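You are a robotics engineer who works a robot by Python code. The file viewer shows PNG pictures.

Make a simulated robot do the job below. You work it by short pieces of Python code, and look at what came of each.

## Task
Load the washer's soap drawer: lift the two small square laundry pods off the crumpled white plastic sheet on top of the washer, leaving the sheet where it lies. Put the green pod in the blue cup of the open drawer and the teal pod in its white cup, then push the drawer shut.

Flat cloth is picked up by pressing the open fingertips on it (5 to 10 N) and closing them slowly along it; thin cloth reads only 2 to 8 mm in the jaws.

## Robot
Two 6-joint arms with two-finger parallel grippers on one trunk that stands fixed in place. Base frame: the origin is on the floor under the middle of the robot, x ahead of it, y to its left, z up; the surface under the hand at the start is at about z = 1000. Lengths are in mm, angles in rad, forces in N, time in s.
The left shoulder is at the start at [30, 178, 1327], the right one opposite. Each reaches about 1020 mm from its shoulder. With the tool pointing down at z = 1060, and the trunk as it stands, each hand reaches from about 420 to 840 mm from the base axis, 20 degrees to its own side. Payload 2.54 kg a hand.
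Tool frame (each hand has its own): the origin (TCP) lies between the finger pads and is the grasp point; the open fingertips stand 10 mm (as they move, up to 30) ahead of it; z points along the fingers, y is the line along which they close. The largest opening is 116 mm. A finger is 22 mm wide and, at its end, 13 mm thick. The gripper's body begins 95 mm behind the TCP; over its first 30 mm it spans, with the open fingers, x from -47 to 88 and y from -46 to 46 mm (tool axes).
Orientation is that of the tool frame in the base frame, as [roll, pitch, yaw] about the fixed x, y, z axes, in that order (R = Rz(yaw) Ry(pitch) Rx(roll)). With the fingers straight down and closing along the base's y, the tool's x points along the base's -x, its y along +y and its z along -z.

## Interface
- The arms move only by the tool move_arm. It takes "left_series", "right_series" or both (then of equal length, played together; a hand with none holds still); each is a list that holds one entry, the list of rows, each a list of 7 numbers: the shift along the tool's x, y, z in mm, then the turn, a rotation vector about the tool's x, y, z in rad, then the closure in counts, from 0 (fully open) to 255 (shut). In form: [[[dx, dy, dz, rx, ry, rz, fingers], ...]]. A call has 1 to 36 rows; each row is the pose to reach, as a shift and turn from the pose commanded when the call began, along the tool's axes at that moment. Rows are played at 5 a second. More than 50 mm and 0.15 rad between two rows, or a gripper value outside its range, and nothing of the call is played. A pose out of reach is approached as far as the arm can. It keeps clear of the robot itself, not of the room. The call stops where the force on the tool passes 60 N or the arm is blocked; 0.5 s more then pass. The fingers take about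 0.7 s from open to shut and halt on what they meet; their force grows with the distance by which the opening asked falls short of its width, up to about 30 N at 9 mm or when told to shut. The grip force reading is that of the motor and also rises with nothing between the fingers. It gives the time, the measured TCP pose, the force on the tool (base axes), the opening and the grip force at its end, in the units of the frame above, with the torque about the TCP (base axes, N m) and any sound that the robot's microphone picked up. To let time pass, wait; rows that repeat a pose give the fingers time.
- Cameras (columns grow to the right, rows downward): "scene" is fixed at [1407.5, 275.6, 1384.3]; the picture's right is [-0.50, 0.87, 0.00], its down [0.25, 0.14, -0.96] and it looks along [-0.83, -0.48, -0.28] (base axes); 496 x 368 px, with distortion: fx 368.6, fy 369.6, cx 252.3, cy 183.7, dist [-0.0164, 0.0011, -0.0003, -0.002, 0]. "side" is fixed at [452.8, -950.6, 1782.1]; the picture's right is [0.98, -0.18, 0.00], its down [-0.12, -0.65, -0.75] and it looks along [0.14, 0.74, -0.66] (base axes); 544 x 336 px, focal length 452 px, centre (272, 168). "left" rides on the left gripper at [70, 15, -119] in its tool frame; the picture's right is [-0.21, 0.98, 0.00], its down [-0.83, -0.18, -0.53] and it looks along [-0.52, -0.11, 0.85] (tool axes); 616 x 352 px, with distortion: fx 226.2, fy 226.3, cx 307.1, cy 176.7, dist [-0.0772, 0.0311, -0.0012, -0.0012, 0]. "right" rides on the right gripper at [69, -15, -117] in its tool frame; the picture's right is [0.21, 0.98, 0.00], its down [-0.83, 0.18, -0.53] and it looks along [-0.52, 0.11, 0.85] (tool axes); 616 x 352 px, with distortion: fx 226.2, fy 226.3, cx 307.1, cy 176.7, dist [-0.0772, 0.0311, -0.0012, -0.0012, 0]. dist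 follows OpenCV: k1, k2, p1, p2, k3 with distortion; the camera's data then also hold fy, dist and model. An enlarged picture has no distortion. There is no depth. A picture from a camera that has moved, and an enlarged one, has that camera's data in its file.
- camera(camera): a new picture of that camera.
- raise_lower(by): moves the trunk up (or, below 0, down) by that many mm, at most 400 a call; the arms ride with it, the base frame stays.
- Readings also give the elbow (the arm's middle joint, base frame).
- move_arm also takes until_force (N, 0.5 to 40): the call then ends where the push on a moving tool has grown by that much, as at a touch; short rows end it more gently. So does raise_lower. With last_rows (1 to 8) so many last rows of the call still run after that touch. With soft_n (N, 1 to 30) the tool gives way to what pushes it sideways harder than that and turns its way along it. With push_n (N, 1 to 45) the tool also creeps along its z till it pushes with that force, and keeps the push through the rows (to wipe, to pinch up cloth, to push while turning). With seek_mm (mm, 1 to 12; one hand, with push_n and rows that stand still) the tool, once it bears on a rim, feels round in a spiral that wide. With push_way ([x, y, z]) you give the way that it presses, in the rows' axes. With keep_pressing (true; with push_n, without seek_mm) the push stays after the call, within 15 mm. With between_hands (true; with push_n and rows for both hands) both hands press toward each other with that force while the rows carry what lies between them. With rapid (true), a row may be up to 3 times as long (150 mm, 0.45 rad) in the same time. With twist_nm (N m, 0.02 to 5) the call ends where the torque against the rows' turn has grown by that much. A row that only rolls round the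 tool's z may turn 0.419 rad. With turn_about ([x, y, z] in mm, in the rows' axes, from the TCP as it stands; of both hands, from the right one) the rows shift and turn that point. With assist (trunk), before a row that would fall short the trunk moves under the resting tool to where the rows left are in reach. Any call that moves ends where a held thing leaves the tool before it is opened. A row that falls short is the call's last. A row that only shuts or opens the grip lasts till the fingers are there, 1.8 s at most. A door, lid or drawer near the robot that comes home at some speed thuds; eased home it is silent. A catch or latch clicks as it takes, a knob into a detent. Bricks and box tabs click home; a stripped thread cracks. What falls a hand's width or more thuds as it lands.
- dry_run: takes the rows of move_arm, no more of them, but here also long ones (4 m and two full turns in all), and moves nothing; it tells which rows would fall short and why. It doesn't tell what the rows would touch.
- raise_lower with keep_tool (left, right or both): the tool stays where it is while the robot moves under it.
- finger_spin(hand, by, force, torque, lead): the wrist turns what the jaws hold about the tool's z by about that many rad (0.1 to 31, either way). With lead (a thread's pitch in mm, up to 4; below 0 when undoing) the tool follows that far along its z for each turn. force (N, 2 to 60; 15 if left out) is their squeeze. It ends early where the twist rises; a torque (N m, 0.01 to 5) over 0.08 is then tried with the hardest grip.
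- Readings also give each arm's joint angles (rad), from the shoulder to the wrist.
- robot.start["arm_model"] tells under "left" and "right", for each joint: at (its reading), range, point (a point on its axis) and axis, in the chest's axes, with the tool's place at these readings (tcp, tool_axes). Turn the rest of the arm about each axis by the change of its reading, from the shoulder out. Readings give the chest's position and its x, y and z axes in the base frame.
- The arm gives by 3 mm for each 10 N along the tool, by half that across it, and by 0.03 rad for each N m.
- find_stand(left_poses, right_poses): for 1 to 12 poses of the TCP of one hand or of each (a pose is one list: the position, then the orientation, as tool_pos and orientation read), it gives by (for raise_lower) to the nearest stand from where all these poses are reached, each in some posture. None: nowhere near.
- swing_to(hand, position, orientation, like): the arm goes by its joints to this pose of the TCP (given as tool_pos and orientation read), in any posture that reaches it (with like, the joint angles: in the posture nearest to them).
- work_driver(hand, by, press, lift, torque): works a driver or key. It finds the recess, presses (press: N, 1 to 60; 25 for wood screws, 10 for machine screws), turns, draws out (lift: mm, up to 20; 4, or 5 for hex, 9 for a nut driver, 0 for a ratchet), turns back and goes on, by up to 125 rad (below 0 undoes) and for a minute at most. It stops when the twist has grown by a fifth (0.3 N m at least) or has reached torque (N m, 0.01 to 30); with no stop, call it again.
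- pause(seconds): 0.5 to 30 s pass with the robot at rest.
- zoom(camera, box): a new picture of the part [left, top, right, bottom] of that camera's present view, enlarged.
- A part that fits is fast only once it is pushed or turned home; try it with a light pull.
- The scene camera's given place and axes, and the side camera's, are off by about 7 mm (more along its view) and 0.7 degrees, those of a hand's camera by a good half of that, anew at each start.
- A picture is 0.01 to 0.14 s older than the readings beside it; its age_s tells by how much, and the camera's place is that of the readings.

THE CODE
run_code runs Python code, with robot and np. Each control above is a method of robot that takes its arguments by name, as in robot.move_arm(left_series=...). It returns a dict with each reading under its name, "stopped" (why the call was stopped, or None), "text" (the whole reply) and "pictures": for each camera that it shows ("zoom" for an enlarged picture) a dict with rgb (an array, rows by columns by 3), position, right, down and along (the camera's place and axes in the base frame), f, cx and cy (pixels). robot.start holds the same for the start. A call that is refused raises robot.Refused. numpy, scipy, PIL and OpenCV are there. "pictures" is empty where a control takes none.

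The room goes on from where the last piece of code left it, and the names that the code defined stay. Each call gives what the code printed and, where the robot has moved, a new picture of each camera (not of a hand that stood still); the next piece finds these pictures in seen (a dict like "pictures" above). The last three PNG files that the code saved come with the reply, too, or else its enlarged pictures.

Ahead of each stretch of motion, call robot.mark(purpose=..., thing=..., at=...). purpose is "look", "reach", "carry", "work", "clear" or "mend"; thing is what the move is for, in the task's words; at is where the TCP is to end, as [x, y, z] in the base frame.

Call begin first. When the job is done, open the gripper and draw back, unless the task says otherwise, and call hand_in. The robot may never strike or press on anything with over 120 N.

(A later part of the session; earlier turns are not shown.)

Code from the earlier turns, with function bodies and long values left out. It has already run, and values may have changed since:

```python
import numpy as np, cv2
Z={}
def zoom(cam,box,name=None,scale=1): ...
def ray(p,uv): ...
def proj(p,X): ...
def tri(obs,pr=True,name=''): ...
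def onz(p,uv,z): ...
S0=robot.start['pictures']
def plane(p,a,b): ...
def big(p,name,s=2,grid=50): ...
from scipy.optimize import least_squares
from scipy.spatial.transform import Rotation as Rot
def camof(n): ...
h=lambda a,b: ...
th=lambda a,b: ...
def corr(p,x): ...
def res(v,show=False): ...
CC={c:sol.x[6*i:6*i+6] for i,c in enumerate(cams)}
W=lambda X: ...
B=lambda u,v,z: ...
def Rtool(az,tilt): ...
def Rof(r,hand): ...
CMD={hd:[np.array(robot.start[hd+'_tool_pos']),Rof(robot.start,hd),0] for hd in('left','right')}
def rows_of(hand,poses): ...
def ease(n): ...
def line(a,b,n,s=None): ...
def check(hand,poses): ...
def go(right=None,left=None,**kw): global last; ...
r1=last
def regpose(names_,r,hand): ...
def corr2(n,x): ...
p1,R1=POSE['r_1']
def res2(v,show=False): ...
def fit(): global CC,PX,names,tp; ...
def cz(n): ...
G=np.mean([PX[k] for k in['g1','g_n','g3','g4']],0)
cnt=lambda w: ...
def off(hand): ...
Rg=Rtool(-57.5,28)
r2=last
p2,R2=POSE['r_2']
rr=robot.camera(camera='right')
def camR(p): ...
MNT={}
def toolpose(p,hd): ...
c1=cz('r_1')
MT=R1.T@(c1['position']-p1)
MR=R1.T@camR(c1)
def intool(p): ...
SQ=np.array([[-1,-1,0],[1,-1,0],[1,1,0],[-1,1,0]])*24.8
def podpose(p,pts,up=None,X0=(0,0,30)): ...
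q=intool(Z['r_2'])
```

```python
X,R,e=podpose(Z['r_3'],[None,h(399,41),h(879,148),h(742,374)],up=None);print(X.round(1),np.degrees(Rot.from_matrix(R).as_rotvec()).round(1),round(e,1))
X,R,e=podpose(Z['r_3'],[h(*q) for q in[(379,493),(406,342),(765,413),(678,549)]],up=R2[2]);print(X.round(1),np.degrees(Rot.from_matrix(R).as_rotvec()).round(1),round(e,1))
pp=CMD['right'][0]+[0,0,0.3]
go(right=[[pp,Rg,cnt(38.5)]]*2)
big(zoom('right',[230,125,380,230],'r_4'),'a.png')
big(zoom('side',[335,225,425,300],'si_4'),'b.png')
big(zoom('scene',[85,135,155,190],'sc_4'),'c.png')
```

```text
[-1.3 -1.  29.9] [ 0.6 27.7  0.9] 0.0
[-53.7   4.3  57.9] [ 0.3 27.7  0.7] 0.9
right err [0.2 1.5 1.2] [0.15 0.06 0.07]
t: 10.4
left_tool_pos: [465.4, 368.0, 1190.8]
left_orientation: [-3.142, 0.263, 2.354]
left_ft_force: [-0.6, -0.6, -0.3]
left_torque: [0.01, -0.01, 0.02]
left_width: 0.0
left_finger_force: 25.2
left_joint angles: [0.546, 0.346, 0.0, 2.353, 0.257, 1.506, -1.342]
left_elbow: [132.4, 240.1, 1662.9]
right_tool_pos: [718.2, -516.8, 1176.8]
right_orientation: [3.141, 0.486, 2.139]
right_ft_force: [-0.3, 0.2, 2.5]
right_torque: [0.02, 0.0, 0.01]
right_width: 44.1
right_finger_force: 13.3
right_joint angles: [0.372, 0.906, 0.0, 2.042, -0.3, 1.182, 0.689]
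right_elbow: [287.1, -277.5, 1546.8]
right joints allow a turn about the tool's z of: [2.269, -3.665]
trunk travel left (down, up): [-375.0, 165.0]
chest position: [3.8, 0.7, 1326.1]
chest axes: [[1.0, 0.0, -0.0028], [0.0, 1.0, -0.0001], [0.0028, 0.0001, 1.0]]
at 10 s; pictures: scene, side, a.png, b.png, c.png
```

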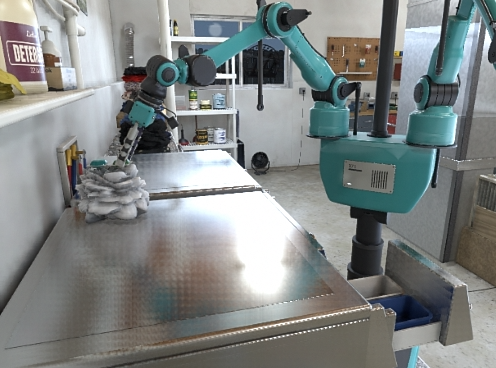

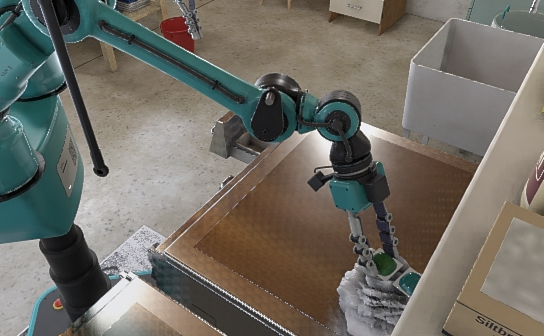

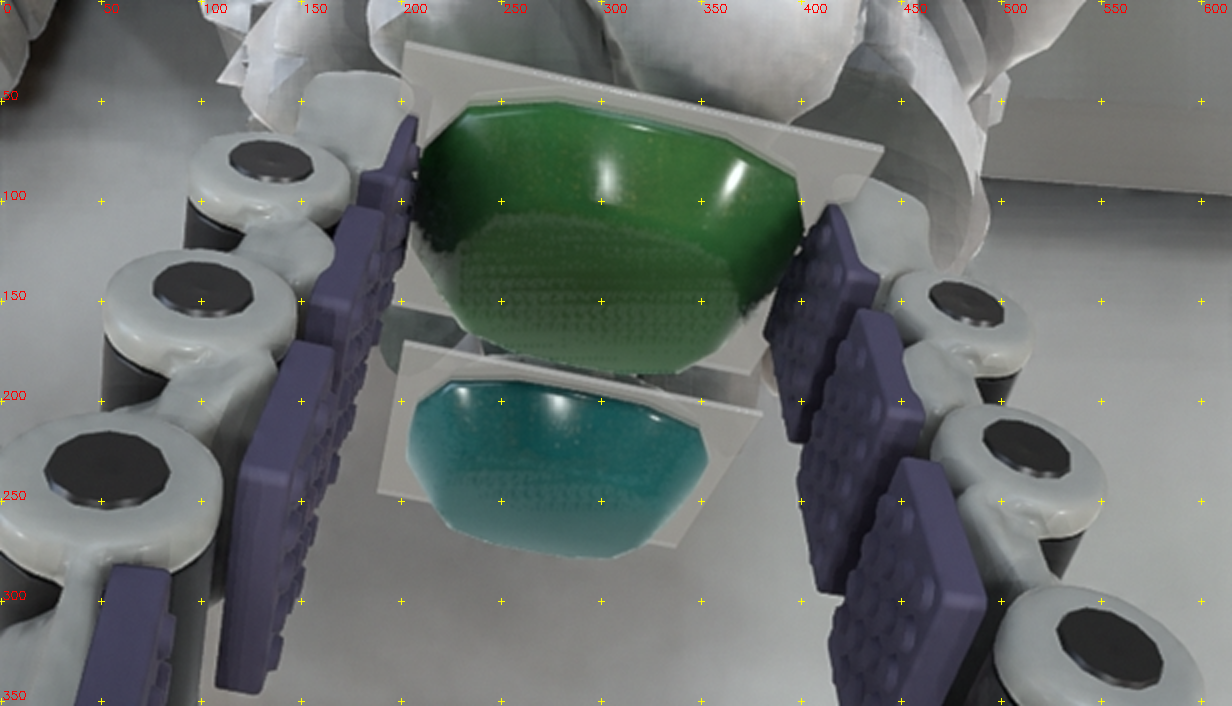

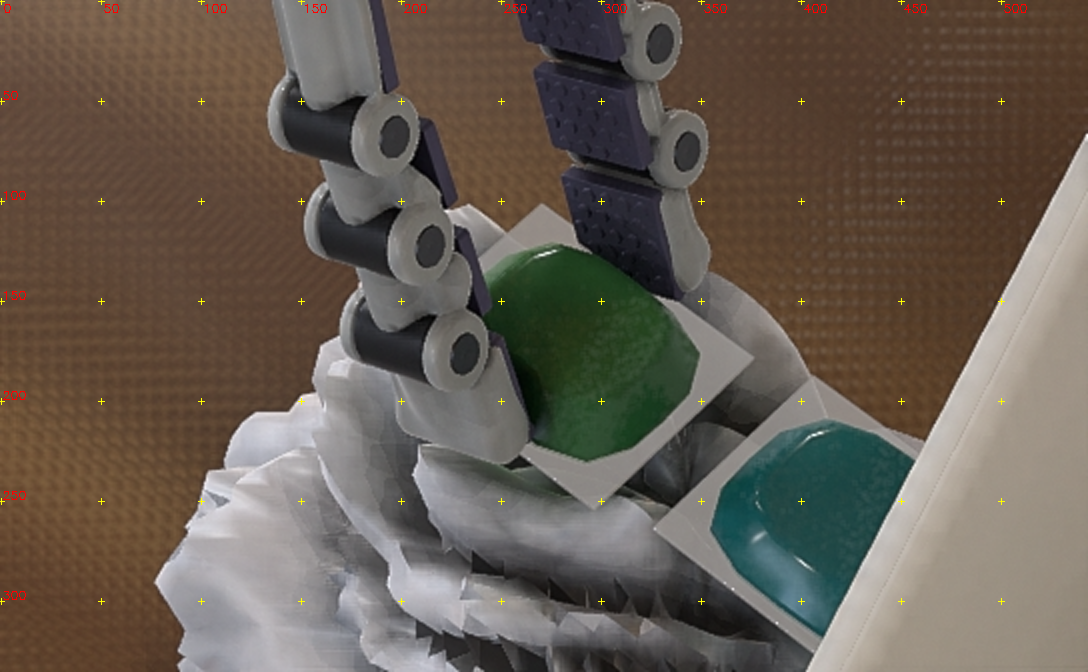

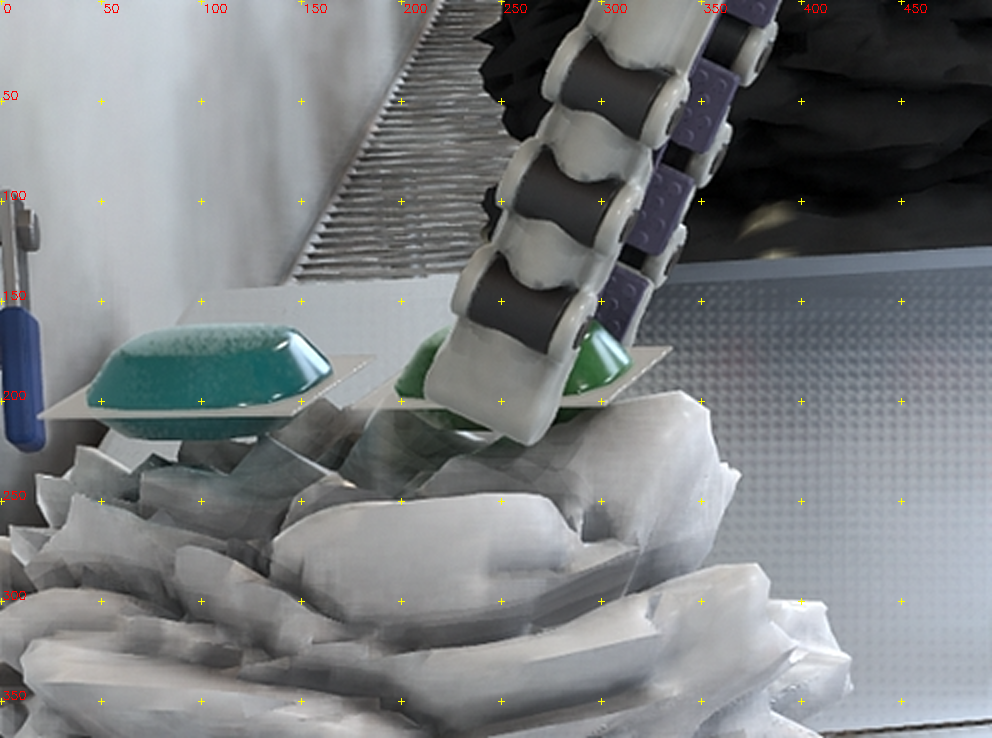

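```python
g_=cnt(38.5)
up=[CMD['right'][0]+np.array([-6,12,45]),Rg,g_]
robot.mark(purpose='carry',thing='green pod',at=up[0].round(0).tolist())
go(right=line(CMD['right'],up,5))
big(zoom('right',[230,90,380,200],'r_5'),'a.png')
big(zoom('side',[325,205,435,300],'si_5'),'b.png')
big(zoom('scene',[75,125,165,195],'sc_5'),'c.png')
r5=last
```

```text
right err [0.4 0.8 1.6] [0.18 0.21 0.01]
t: 11.9
left_tool_pos: [465.6, 367.7, 1190.8]
left_orientation: [-3.142, 0.261, 2.354]
left_ft_force: [0.1, 0.3, 1.0]
left_torque: [-0.02, 0.0, -0.01]
left_width: 0.0
left_finger_force: 23.9
left_joint angles: [0.546, 0.346, 0.0, 2.353, 0.257, 1.506, -1.342]
left_elbow: [132.4, 240.1, 1662.9]
right_tool_pos: [712.4, -505.5, 1222.2]
right_orientation: [-3.14, 0.484, 2.139]
right_ft_force: [0.2, -0.1, -1.2]
right_torque: [-0.01, 0.01, -0.01]
right_width: 44.1
right_finger_force: 13.7
right_joint angles: [0.36, 0.817, 0.0, 1.974, -0.305, 1.187, 0.703]
right_elbow: [268.3, -268.2, 1567.9]
right joints allow a turn about the tool's z of: [2.269, -3.665]
trunk travel left (down, up): [-375.0, 165.0]
chest position: [4.1, 0.4, 1326.1]
chest axes: [[1.0, 0.0, -0.003], [0.0, 1.0, 0.0001], [0.003, -0.0001, 1.0]]
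at 12 s; pictures: scene, right, side, a.png, b.png, c.png
```

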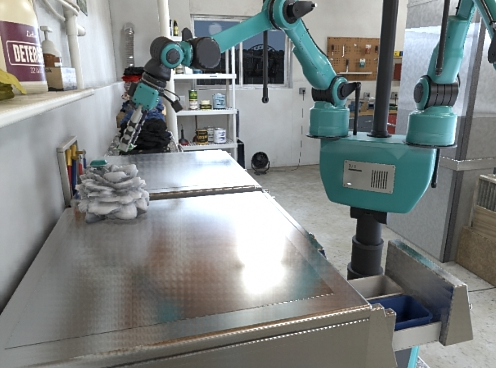

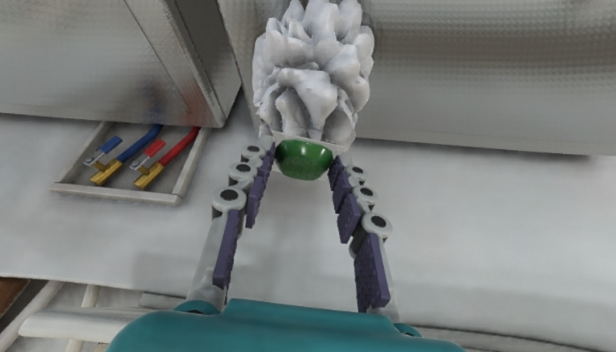

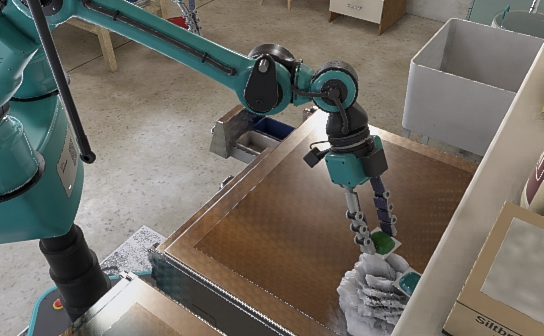

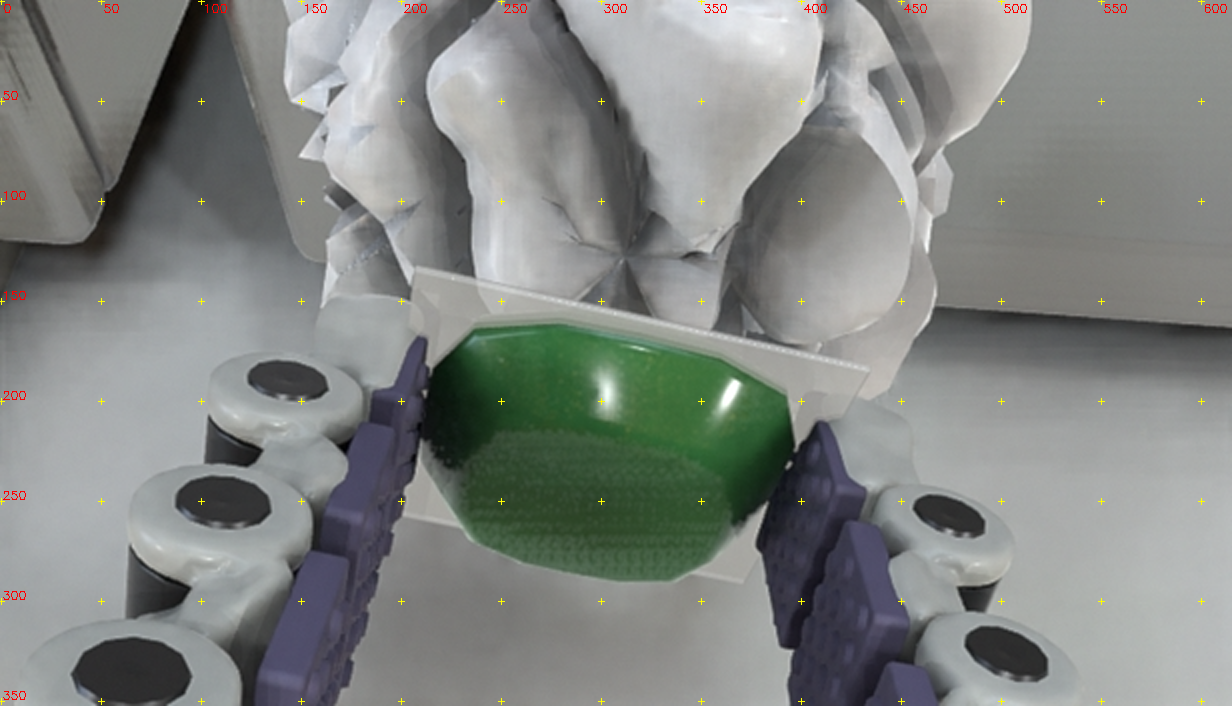

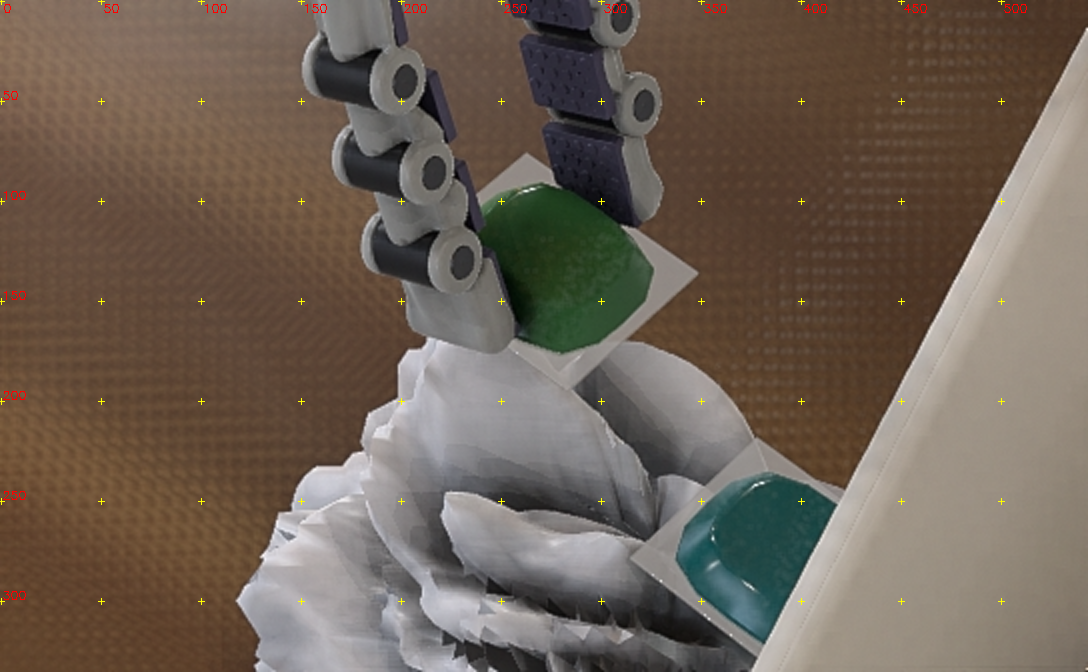

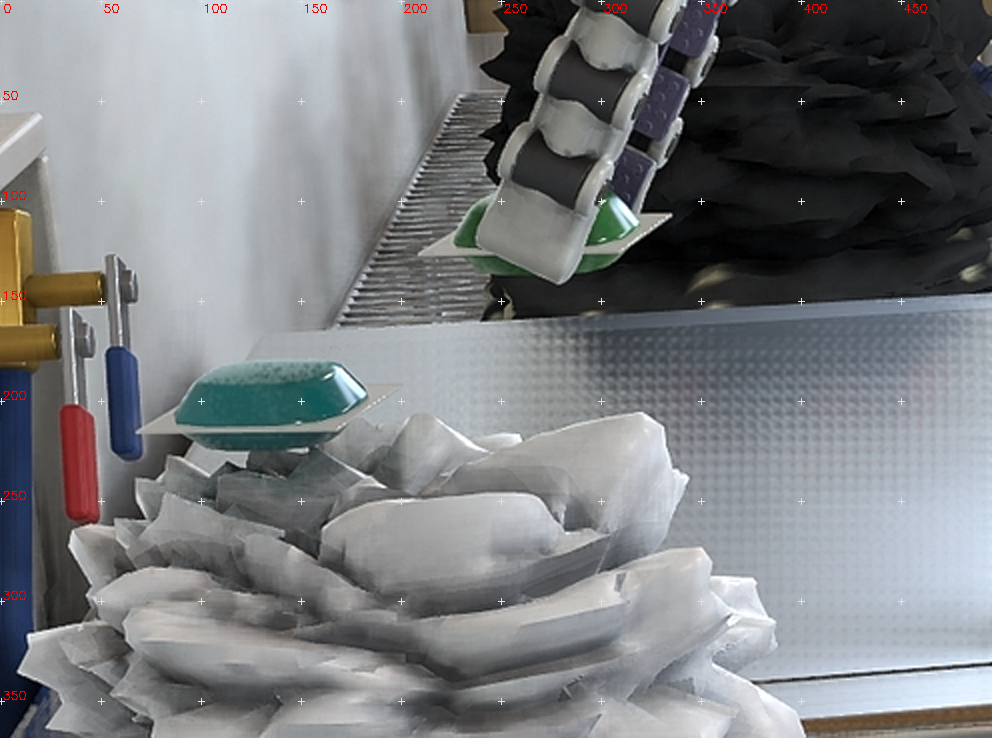

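```python
def bez(P,s):
    P=[np.array(p,float) for p in P]
    while len(P)>1:P=[a+(b-a)*s for a,b in zip(P,P[1:])]
    return P[0]
def arc(ctrl,a0,a1,g0,g1,n,s=None,gs=None):
    # constant-speed resampling of a Bezier, eased; a=(azimuth,tilt)
    ss=np.linspace(0,1,400);pts=np.array([bez(ctrl,k) for k in ss]);L=np.r_[0,np.cumsum(np.linalg.norm(np.diff(pts,axis=0),axis=1))];L/=L[-1]
    out=[]
    for k in (ease(n) if s is None else s):
        p=bez(ctrl,np.interp(k,L,ss));kr=min(1,k/0.93);kr=kr
        kg=k if gs is None else float(np.clip((k-gs[0])/(gs[1]-gs[0]),0,1))
        out.append([p,Rtool(a0[0]+(a1[0]-a0[0])*kr,a0[1]+(a1[1]-a0[1])*kr),round(g0+(g1-g0)*kg)])
    return out
Rc=Rtool(44.9,18)
hov=B(625,-350,872)-(30+125)*Rc[:,2]
p0=CMD['right'][0]
P=arc([p0,p0+[-25,200,0],hov-200*Rc[:,2]+B(0,-20,0),hov],(-57.5,28),(44.9,18),g_,g_,28)
check('right',P)
print([W(p+30*R[:,2]).round(0).tolist() for p,R,_ in P[14:]])
d=robot.dry_run(right_series=[rows_of('right',P)])['text'];print(d)
if 'every row' in d:
    robot.mark(purpose='carry',thing='green pod',at=hov.round(0).tolist())
    go(right=P);r6=last
    big(zoom('right',[170,20,450,220],'r_6'),'a.png')
    big(zoom('side',[205,75,325,170],'si_6'),'b.png')
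    big(zoom('scene',[330,205,480,350],'sc_6'),'c.png')
```

```text
right 28 max step 39.3 0.103
[[404.0, -548.0, 1160.0], [428.0, -518.0, 1151.0], [452.0, -489.0, 1141.0], [474.0, -461.0, 1128.0], [496.0, -436.0, 1114.0], [516.0, -413.0, 1099.0], [534.0, -394.0, 1081.0], [549.0, -378.0, 1063.0], [561.0, -366.0, 1045.0], [571.0, -358.0, 1028.0], [578.0, -354.0, 1013.0], [583.0, -351.0, 1001.0], [586.0, -350.0, 994.0], [586.0, -350.0, 991.0]]
every row is in reach
right err [0.1 0.2 0.6] [ 0.21  0.14 -0.04]
t: 18.6
left_tool_pos: [464.4, 368.6, 1191.4]
left_orientation: [-3.142, 0.263, 2.354]
left_ft_force: [0.1, 0.4, -0.1]
left_torque: [0.0, -0.03, 0.04]
left_width: 0.0
left_finger_force: 24.3
left_joint angles: [0.545, 0.344, 0.0, 2.353, 0.257, 1.506, -1.34]
left_elbow: [132.4, 240.1, 1662.9]
right_tool_pos: [655.9, 159.6, 1020.0]
right_orientation: [3.137, 0.315, -2.36]
right_ft_force: [-0.5, 0.4, 0.0]
right_torque: [0.0, -0.01, -0.01]
right_width: 44.1
right_finger_force: 13.0
right_joint angles: [-0.459, 1.079, 0.0, 2.386, 0.108, 1.272, -0.34]
right_elbow: [306.0, -40.5, 1494.1]
right joints allow a turn about the tool's z of: [3.316, -2.618]
trunk travel left (down, up): [-375.0, 165.0]
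chest position: [4.5, 1.1, 1325.6]
chest axes: [[1.0, 0.0, -0.003], [0.0, 1.0, -0.0015], [0.003, 0.0015, 1.0]]
at 19 s; pictures: scene, right, side, a.png, b.png, c.png
```

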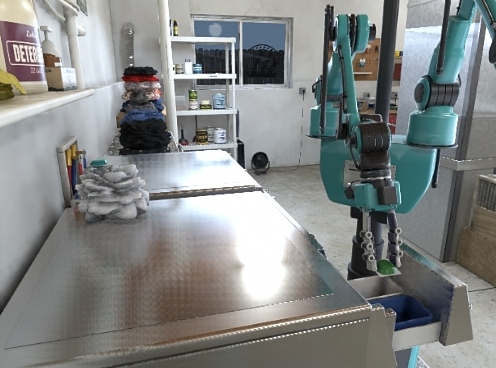

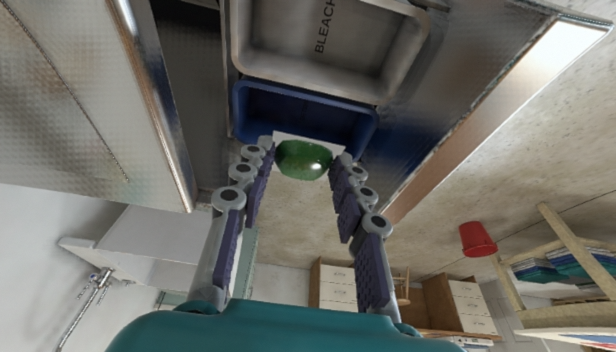

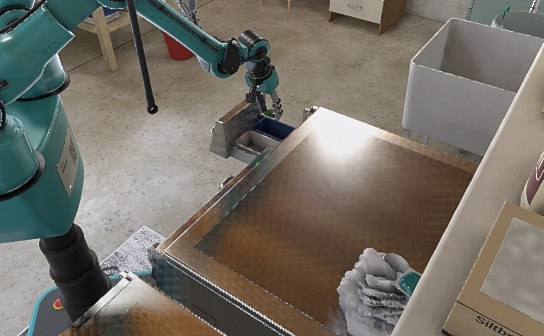

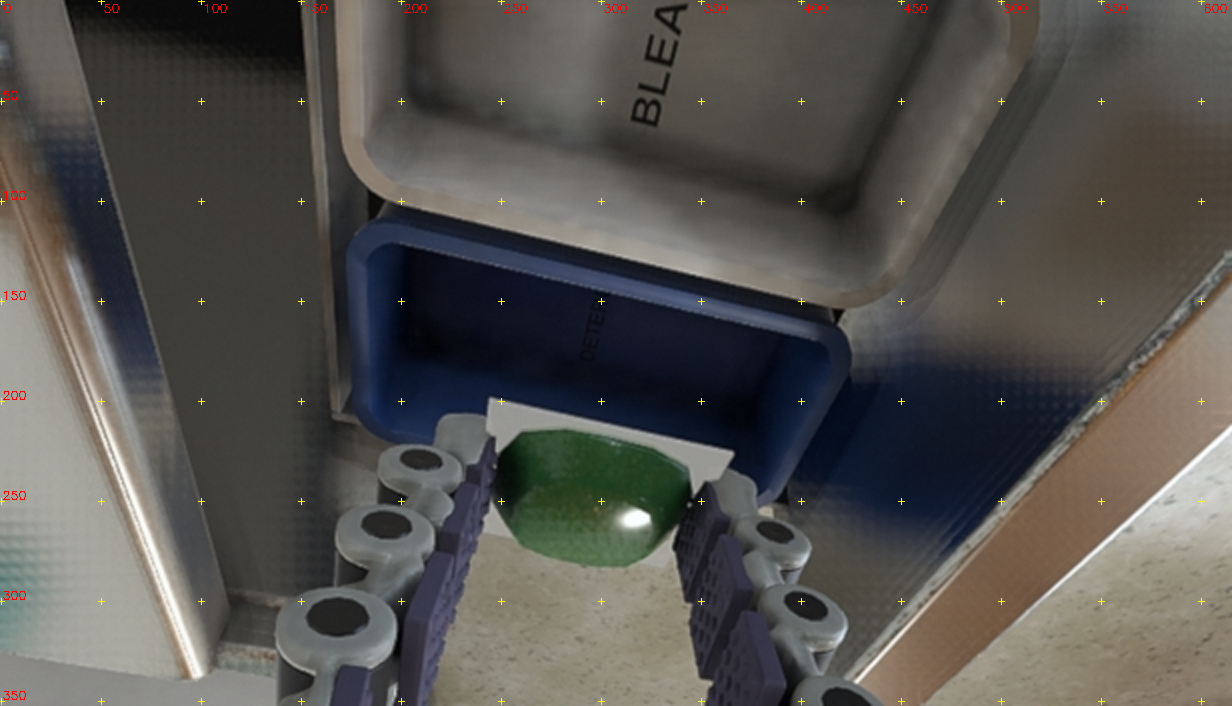

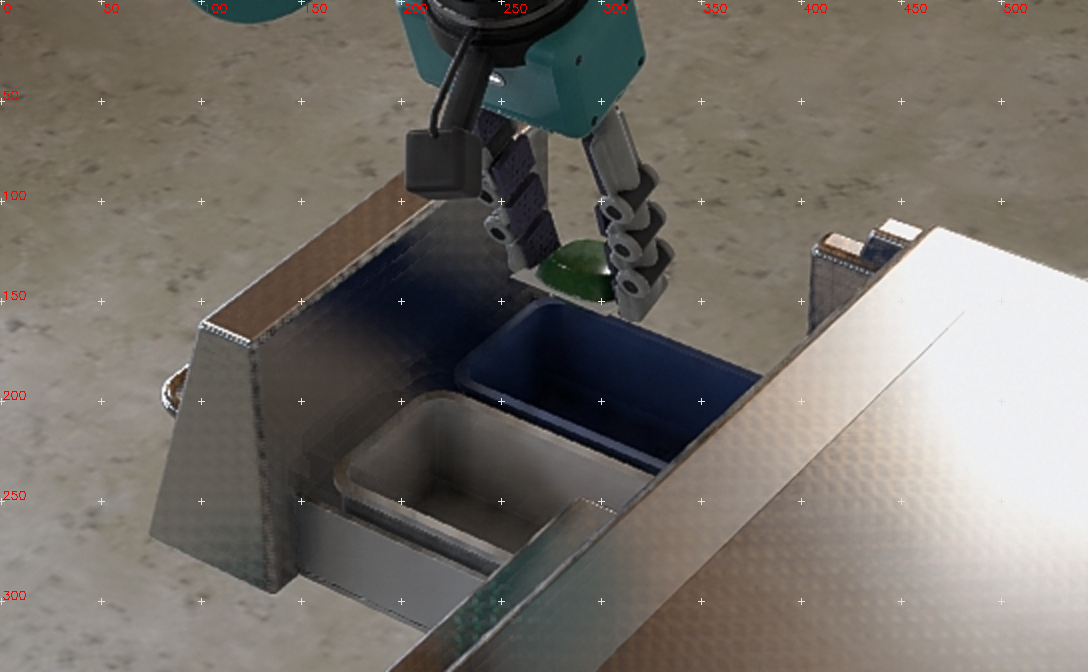

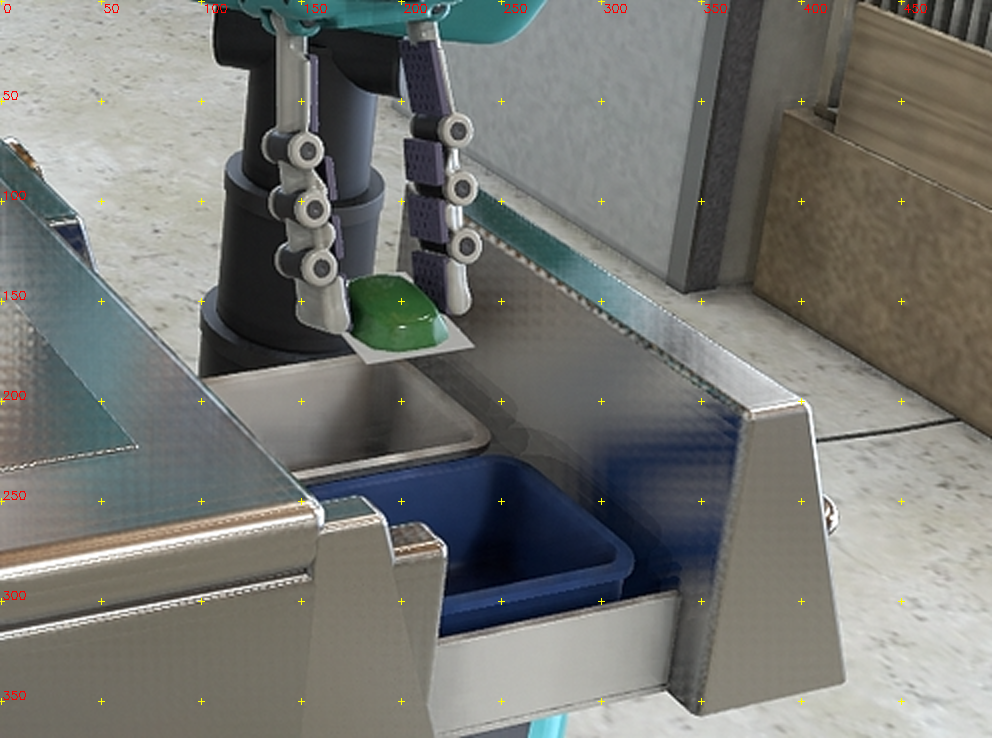

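```python
def wcam(p,r=None):
    a,R=toolpose2(p)
    if r is not None:
        a=(a+np.array(r['right_tool_pos']))/2;R=Rot.from_matrix([R,Rof(r,'right')]).mean().as_matrix()
    q=dict(p);q['position']=a+R@MT;q['right'],q['down'],q['along']=(R@MR).T;return q
def toolpose2(p):
    R=Rot.from_matrix(camR(p)@MNT['right'][1].T).as_matrix();return np.array(p['position'])-R@np.array([69,-16,-117.5]),R
c6=wcam(Z['r_6'],r6)
print(W(tri([(c6,h(647,115)),(cz('l_cup'),h(574,237))],name='B')),W(tri([(c6,h(591,356)),(cz('l_cup'),h(778,357))],name='D')))
for z in(905,910,915):
    print(z,[W(onz(c6,h(*q),z))[:2].tolist() for q in[(600,263),(600,286),(348,320),(367,320),(822,420),(803,410),(600,254),(340,50),(980,165),(420,446)]])
cs=corr(Z['sc_6'],CC['scene']);ci=corr(Z['si_6'],CC['side'])
pc=tri([(cs,h(473,347)),],pr=False) if 0 else None
print('pod corners by scene',[W(onz(cs,h(*q),987)).tolist() for q in[(473,347),(366,363)]])
X,R,e=podpose(Z['r_6'],[None,h(489,397),h(735,451),h(672,566)]);print(X.round(1),np.degrees(Rot.from_matrix(R).as_rotvec()).round(1))
a,R6=toolpose2(Z['r_6']);print('pod',W(a+R6@X),[W(a+R6@(X+R@s)).tolist() for s in SQ])
print('floor',[W(onz(c6,h(*q),862))[:2].tolist() for q in[(412,100),(850,205),(620,160),(410,335),(770,415)]])
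```

```text
B [637.1 142.7 869.9] res [0.1, 0.1]
D [699.7 205.5 869.1] res [2.2, 2.2]
[ 552.  -348.6  869.9] [ 640.7 -348.3  869.1]
905 [[580.9, -354.1], [588.1, -352.6], [619.5, -427.2], [617.9, -421.3], [617.8, -268.6], [615.5, -276.5], [578.3, -354.7], [543.1, -426.4], [530.7, -265.7], [667.3, -402.9]]
910 [[578.2, -354.4], [585.1, -352.9], [615.8, -425.7], [614.3, -419.9], [614.2, -271.0], [611.9, -278.7], [575.6, -355.0], [541.3, -425.0], [529.2, -268.1], [662.5, -402.0]]
915 [[575.4, -354.7], [582.2, -353.2], [612.1, -424.2], [610.6, -418.6], [610.5, -273.3], [608.3, -280.8], [572.9, -355.2], [539.4, -423.5], [527.6, -270.5], [657.6, -401.1]]
pod corners by scene [[612.4, -327.5, 987.0], [611.7, -376.8, 987.0]]
[-0.7  0.5 30.3] [-1.8 28.7 -1. ]
pod [ 587.9 -348.1  990.7] [[612.8, -372.3, 985.2], [564.1, -373.6, 994.3], [563.1, -324.0, 996.1], [611.8, -322.7, 987.0]]
floor [[567.5, -418.0], [565.1, -277.5], [569.4, -352.9], [651.9, -416.5], [652.4, -269.8]]
at 19 s; pictures: none, as the robot has not moved
```

```python
podnow=a+R6@X
dst=B(622,-348.5,881.5)
tgt=[CMD['right'][0]+(dst-podnow),Rc,g_]
P=line(CMD['right'],tgt,10);check('right',P)
robot.mark(purpose='carry',thing='green pod',at=tgt[0].round(0).tolist())
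go(right=P);r7=last
big(zoom('right',[170,40,450,240],'r_7'),'a.png')
big(zoom('side',[220,95,310,165],'si_7'),'b.png')
big(zoom('scene',[345,245,465,345],'sc_7'),'c.png')
```

```text
right 10 max step 16.9 0.0
right err [0.7 0.3 0.5] [ 0.21  0.14 -0.04]
t: 21.0
left_tool_pos: [464.3, 368.6, 1191.4]
left_orientation: [-3.142, 0.263, 2.354]
left_ft_force: [-0.2, -0.2, -0.1]
left_torque: [0.0, 0.03, -0.01]
left_width: 0.0
left_finger_force: 24.5
left_joint angles: [0.545, 0.344, 0.0, 2.353, 0.257, 1.506, -1.34]
left_elbow: [132.4, 240.1, 1662.9]
right_tool_pos: [680.9, 183.5, 910.8]
right_orientation: [3.137, 0.315, -2.36]
right_ft_force: [0.0, 0.1, -0.3]
right_torque: [-0.03, 0.01, -0.02]
right_width: 44.1
right_finger_force: 13.2
right_joint angles: [-0.475, 1.396, 0.0, 2.403, 0.103, 1.271, -0.325]
right_elbow: [340.2, -19.2, 1389.1]
right joints allow a turn about the tool's z of: [3.316, -2.618]
trunk travel left (down, up): [-375.0, 165.0]
chest position: [4.6, 1.2, 1325.6]
chest axes: [[1.0, 0.0, -0.0031], [0.0, 1.0, -0.0016], [0.0031, 0.0016, 1.0]]
at 21 s; pictures: scene, right, side, a.png, b.png, c.png
```

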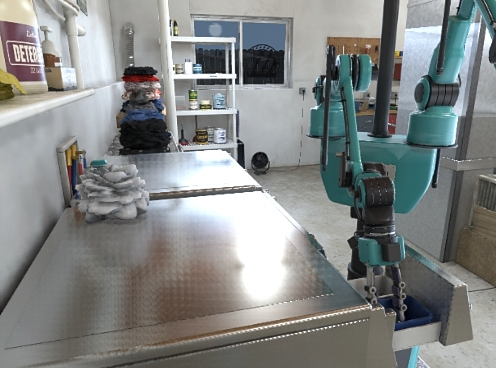

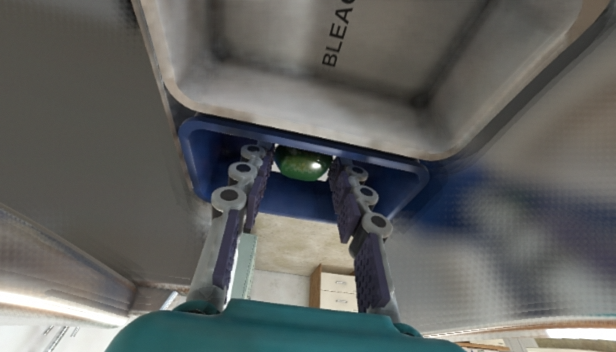

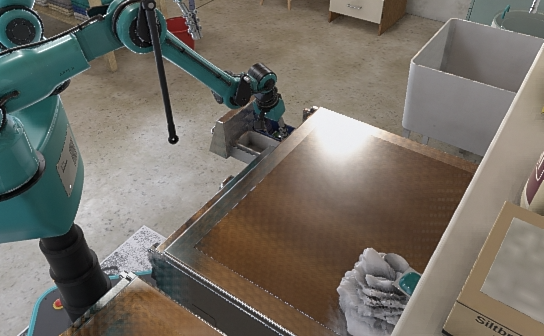

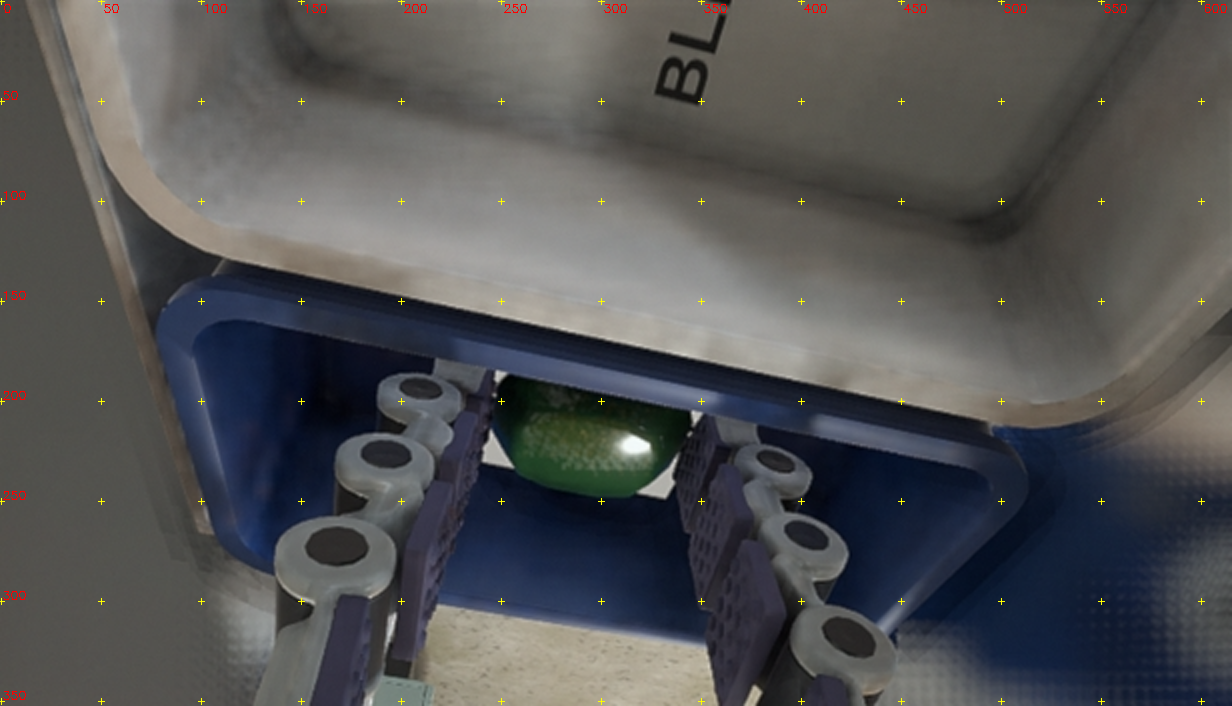

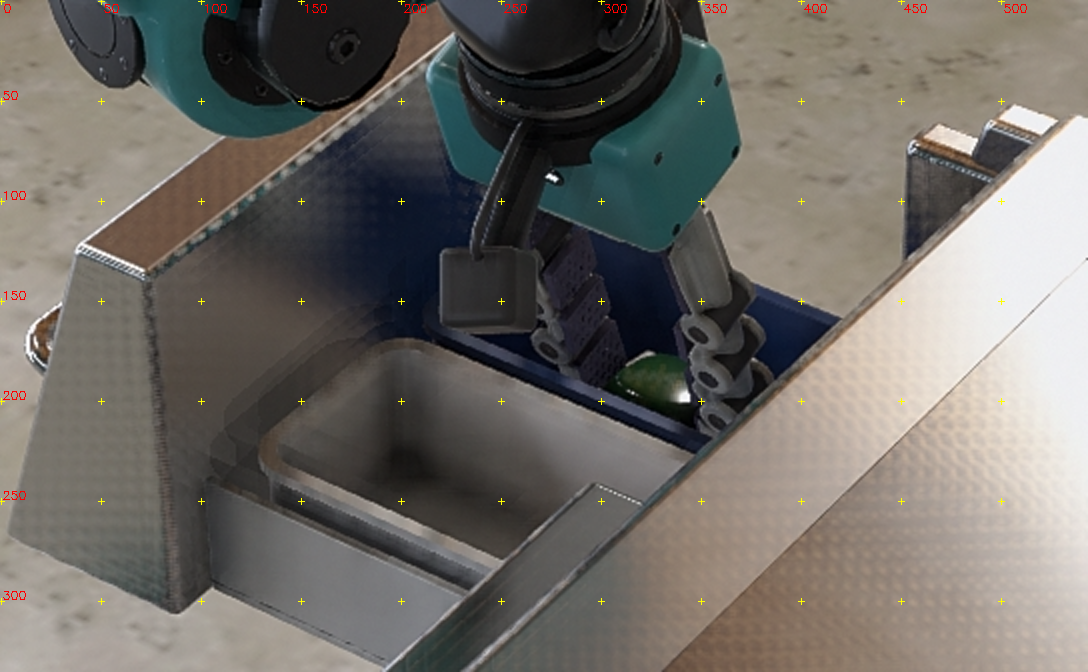

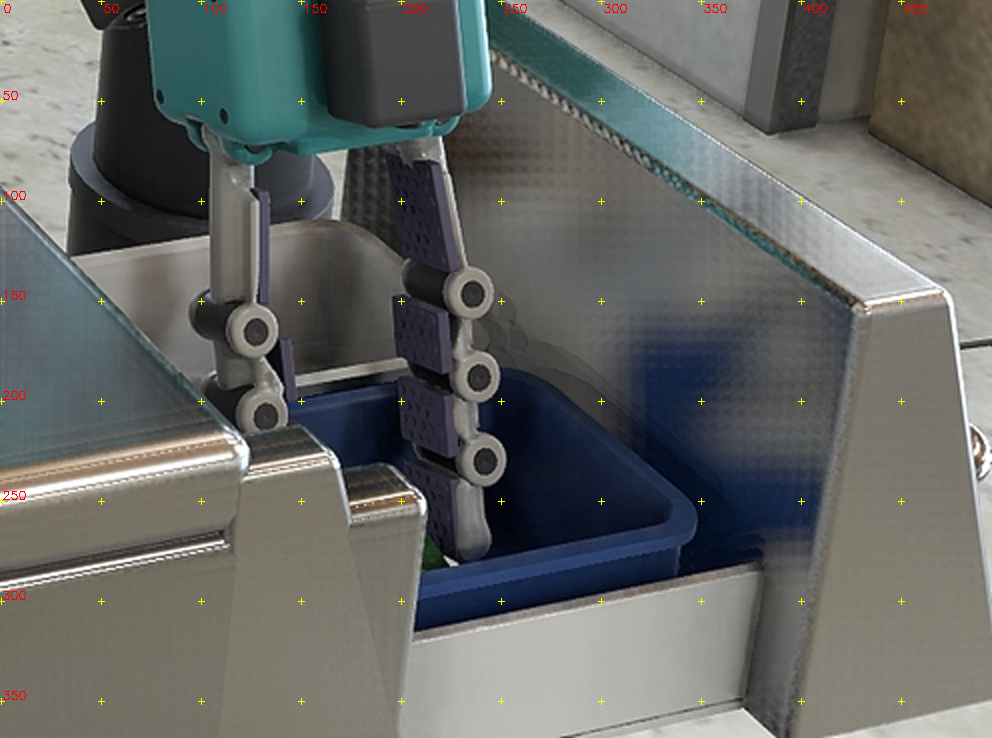

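```python
c7=wcam(Z['r_7'],r7)
print(W(tri([(c6,h(647,115)),(c7,h(682,82)),(cz('l_cup'),h(574,237))],name='B')),W(tri([(c6,h(647,115)),(c7,h(682,82))],name='B')))
p0=CMD['right'][0]
robot.mark(purpose='carry',thing='green pod',at=(p0+[0,0,-4]).round(0).tolist())
go(right=[[p0+[0,0,-k],Rc,g_] for k in(2,4,6,8)],until_force=2.5)
```

```text
B [638.2 142.6 867.6] res [1.0, 0.9, 0.1]
B [643.3 151.4 841.1] res [0.5, 0.5]
[ 552.8 -349.5  867.6] [ 562.6 -346.9  841.1]
right err [ 0.1 -0.5  0.2] [ 0.21  0.14 -0.04]
t: 22.2
left_tool_pos: [464.5, 368.6, 1191.3]
left_orientation: [-3.142, 0.263, 2.354]
left_ft_force: [0.4, 0.2, -0.6]
left_torque: [0.0, 0.0, -0.03]
left_width: 0.0
left_finger_force: 23.9
left_joint angles: [0.545, 0.344, 0.0, 2.353, 0.257, 1.506, -1.34]
left_elbow: [132.4, 240.1, 1662.9]
right_tool_pos: [680.3, 182.7, 902.5]
right_orientation: [3.137, 0.315, -2.36]
right_ft_force: [-0.4, -0.2, 0.2]
right_torque: [0.02, -0.01, 0.0]
right_width: 44.1
right_finger_force: 13.2
right_joint angles: [-0.475, 1.415, 0.0, 2.405, 0.105, 1.271, -0.325]
right_elbow: [341.2, -19.4, 1382.4]
right joints allow a turn about the tool's z of: [3.316, -2.618]
trunk travel left (down, up): [-375.0, 165.0]
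chest position: [4.7, 1.2, 1325.6]
chest axes: [[1.0, 0.0, -0.0032], [0.0, 1.0, -0.0016], [0.0032, 0.0016, 1.0]]
at 22 s; pictures: scene, right, side
```

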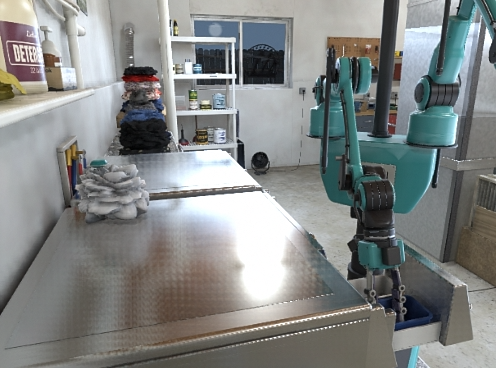

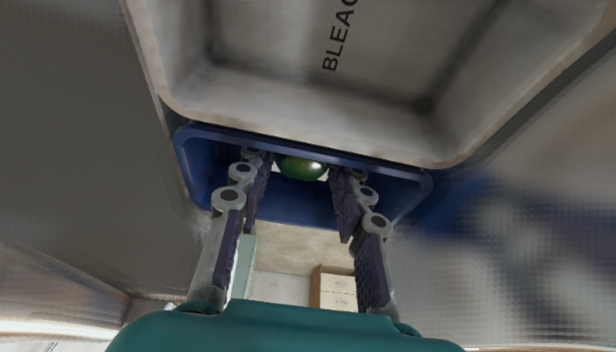

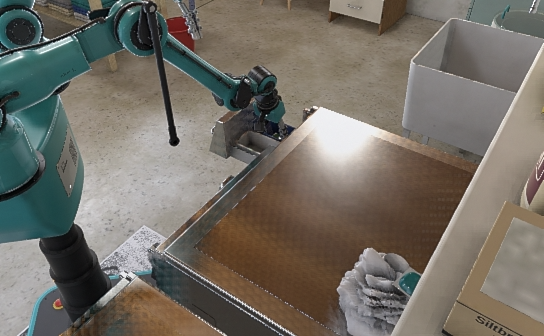

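```python
p0=CMD['right'][0]
go(right=[[p0+[0,0,-k],Rc,g_] for k in(2,4,6,8,10,12,14)],until_force=2.5)
big(zoom('right',[220,110,400,240],'r_8'),'a.png')
```

```text
right err [-1.5  0.9  8. ] [ 0.21  0.14 -0.04]
t: 23.8
left_tool_pos: [464.5, 368.8, 1191.3]
left_orientation: [-3.142, 0.263, 2.354]
left_ft_force: [0.7, -0.7, 0.0]
left_torque: [-0.01, -0.01, 0.01]
left_width: 0.0
left_finger_force: 24.4
left_joint angles: [0.545, 0.344, 0.0, 2.353, 0.257, 1.506, -1.34]
left_elbow: [132.4, 240.1, 1662.9]
right_tool_pos: [678.7, 184.1, 896.3]
right_orientation: [3.137, 0.315, -2.36]
right_ft_force: [-0.5, 0.7, 0.1]
right_torque: [0.0, -0.03, -0.01]
right_width: 44.1
right_finger_force: 13.0
right_joint angles: [-0.476, 1.431, 0.0, 2.412, 0.103, 1.271, -0.323]
right_elbow: [342.7, -17.1, 1376.0]
right joints allow a turn about the tool's z of: [3.316, -2.618]
trunk travel left (down, up): [-375.0, 165.0]
chest position: [4.7, 1.3, 1325.5]
chest axes: [[1.0, 0.0, -0.0032], [0.0, 1.0, -0.0017], [0.0032, 0.0017, 1.0]]
stopped in row 5 (right hand): the force on the tool changed by as much as was asked; the commanded pose now lies on the row's line, as far along as the tool got
at 24 s; pictures: scene, right, side, a.png
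```

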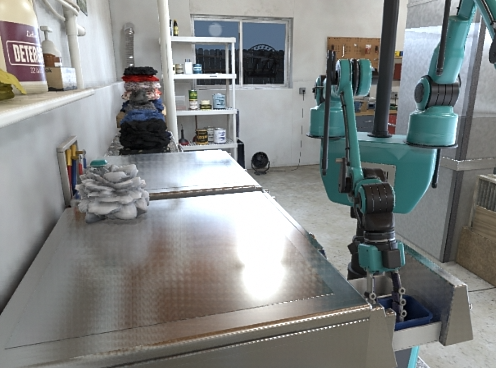

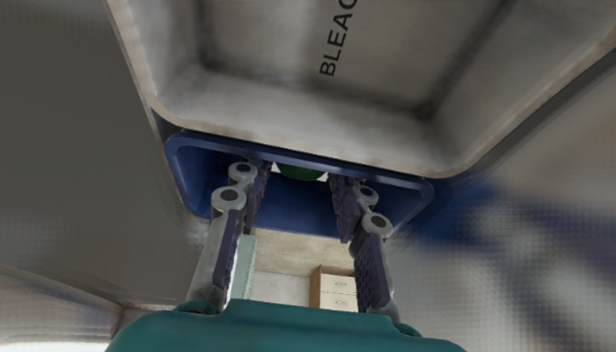

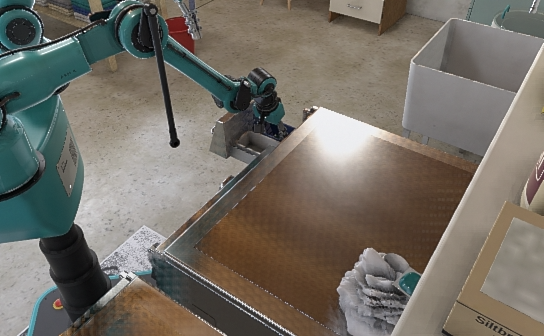

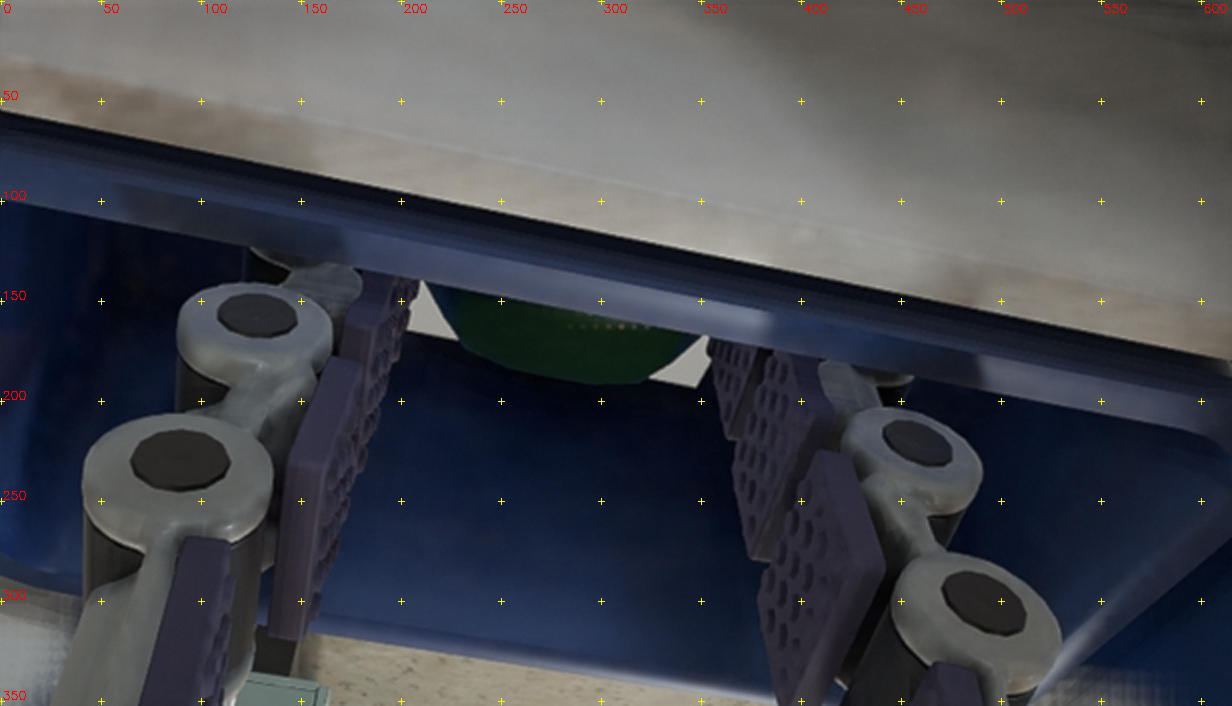

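```python
z_floor_tcp=896.3
CMD['right']=[np.array([679.6,183.6,896.0]),Rc.copy(),g_]
p0=CMD['right'][0];go_=cnt(58)
out=p0-125*Rc[:,2]
robot.mark(purpose='clear',thing='green pod',at=out.round(0).tolist())
P=[[p0,Rc,go_]]*2+line([p0,Rc,go_],[out,Rc,go_],6)
check('right',P)
go(right=P);r9=last
big(zoom('right',[200,40,420,200],'r_9'),'a.png')
```

```text
right 8 max step 30.1 0.0
right err [ 1.3 -0.2  1.7] [0.13 0.22 0.02]
t: 26.1
left_tool_pos: [464.4, 368.6, 1191.3]
left_orientation: [-3.142, 0.263, 2.354]
left_ft_force: [1.0, 0.5, 0.3]
left_torque: [0.02, 0.01, 0.0]
left_width: 0.0
left_finger_force: 23.8
left_joint angles: [0.545, 0.346, 0.0, 2.353, 0.257, 1.506, -1.34]
left_elbow: [132.4, 240.1, 1662.9]
right_tool_pos: [653.5, 156.1, 1016.6]
right_orientation: [3.137, 0.313, -2.359]
right_ft_force: [-0.6, 1.1, -0.7]
right_torque: [0.02, 0.03, 0.01]
right_width: 58.2
right_finger_force: 0.0
right_joint angles: [-0.457, 1.084, 0.0, 2.403, 0.108, 1.274, -0.342]
right_elbow: [309.5, -40.4, 1493.5]
right joints allow a turn about the tool's z of: [3.316, -2.618]
trunk travel left (down, up): [-375.0, 165.0]
chest position: [4.4, 1.0, 1325.6]
chest axes: [[1.0, 0.0, -0.0029], [0.0, 1.0, -0.0014], [0.0029, 0.0014, 1.0]]
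at 26 s; pictures: scene, right, side, a.png
```

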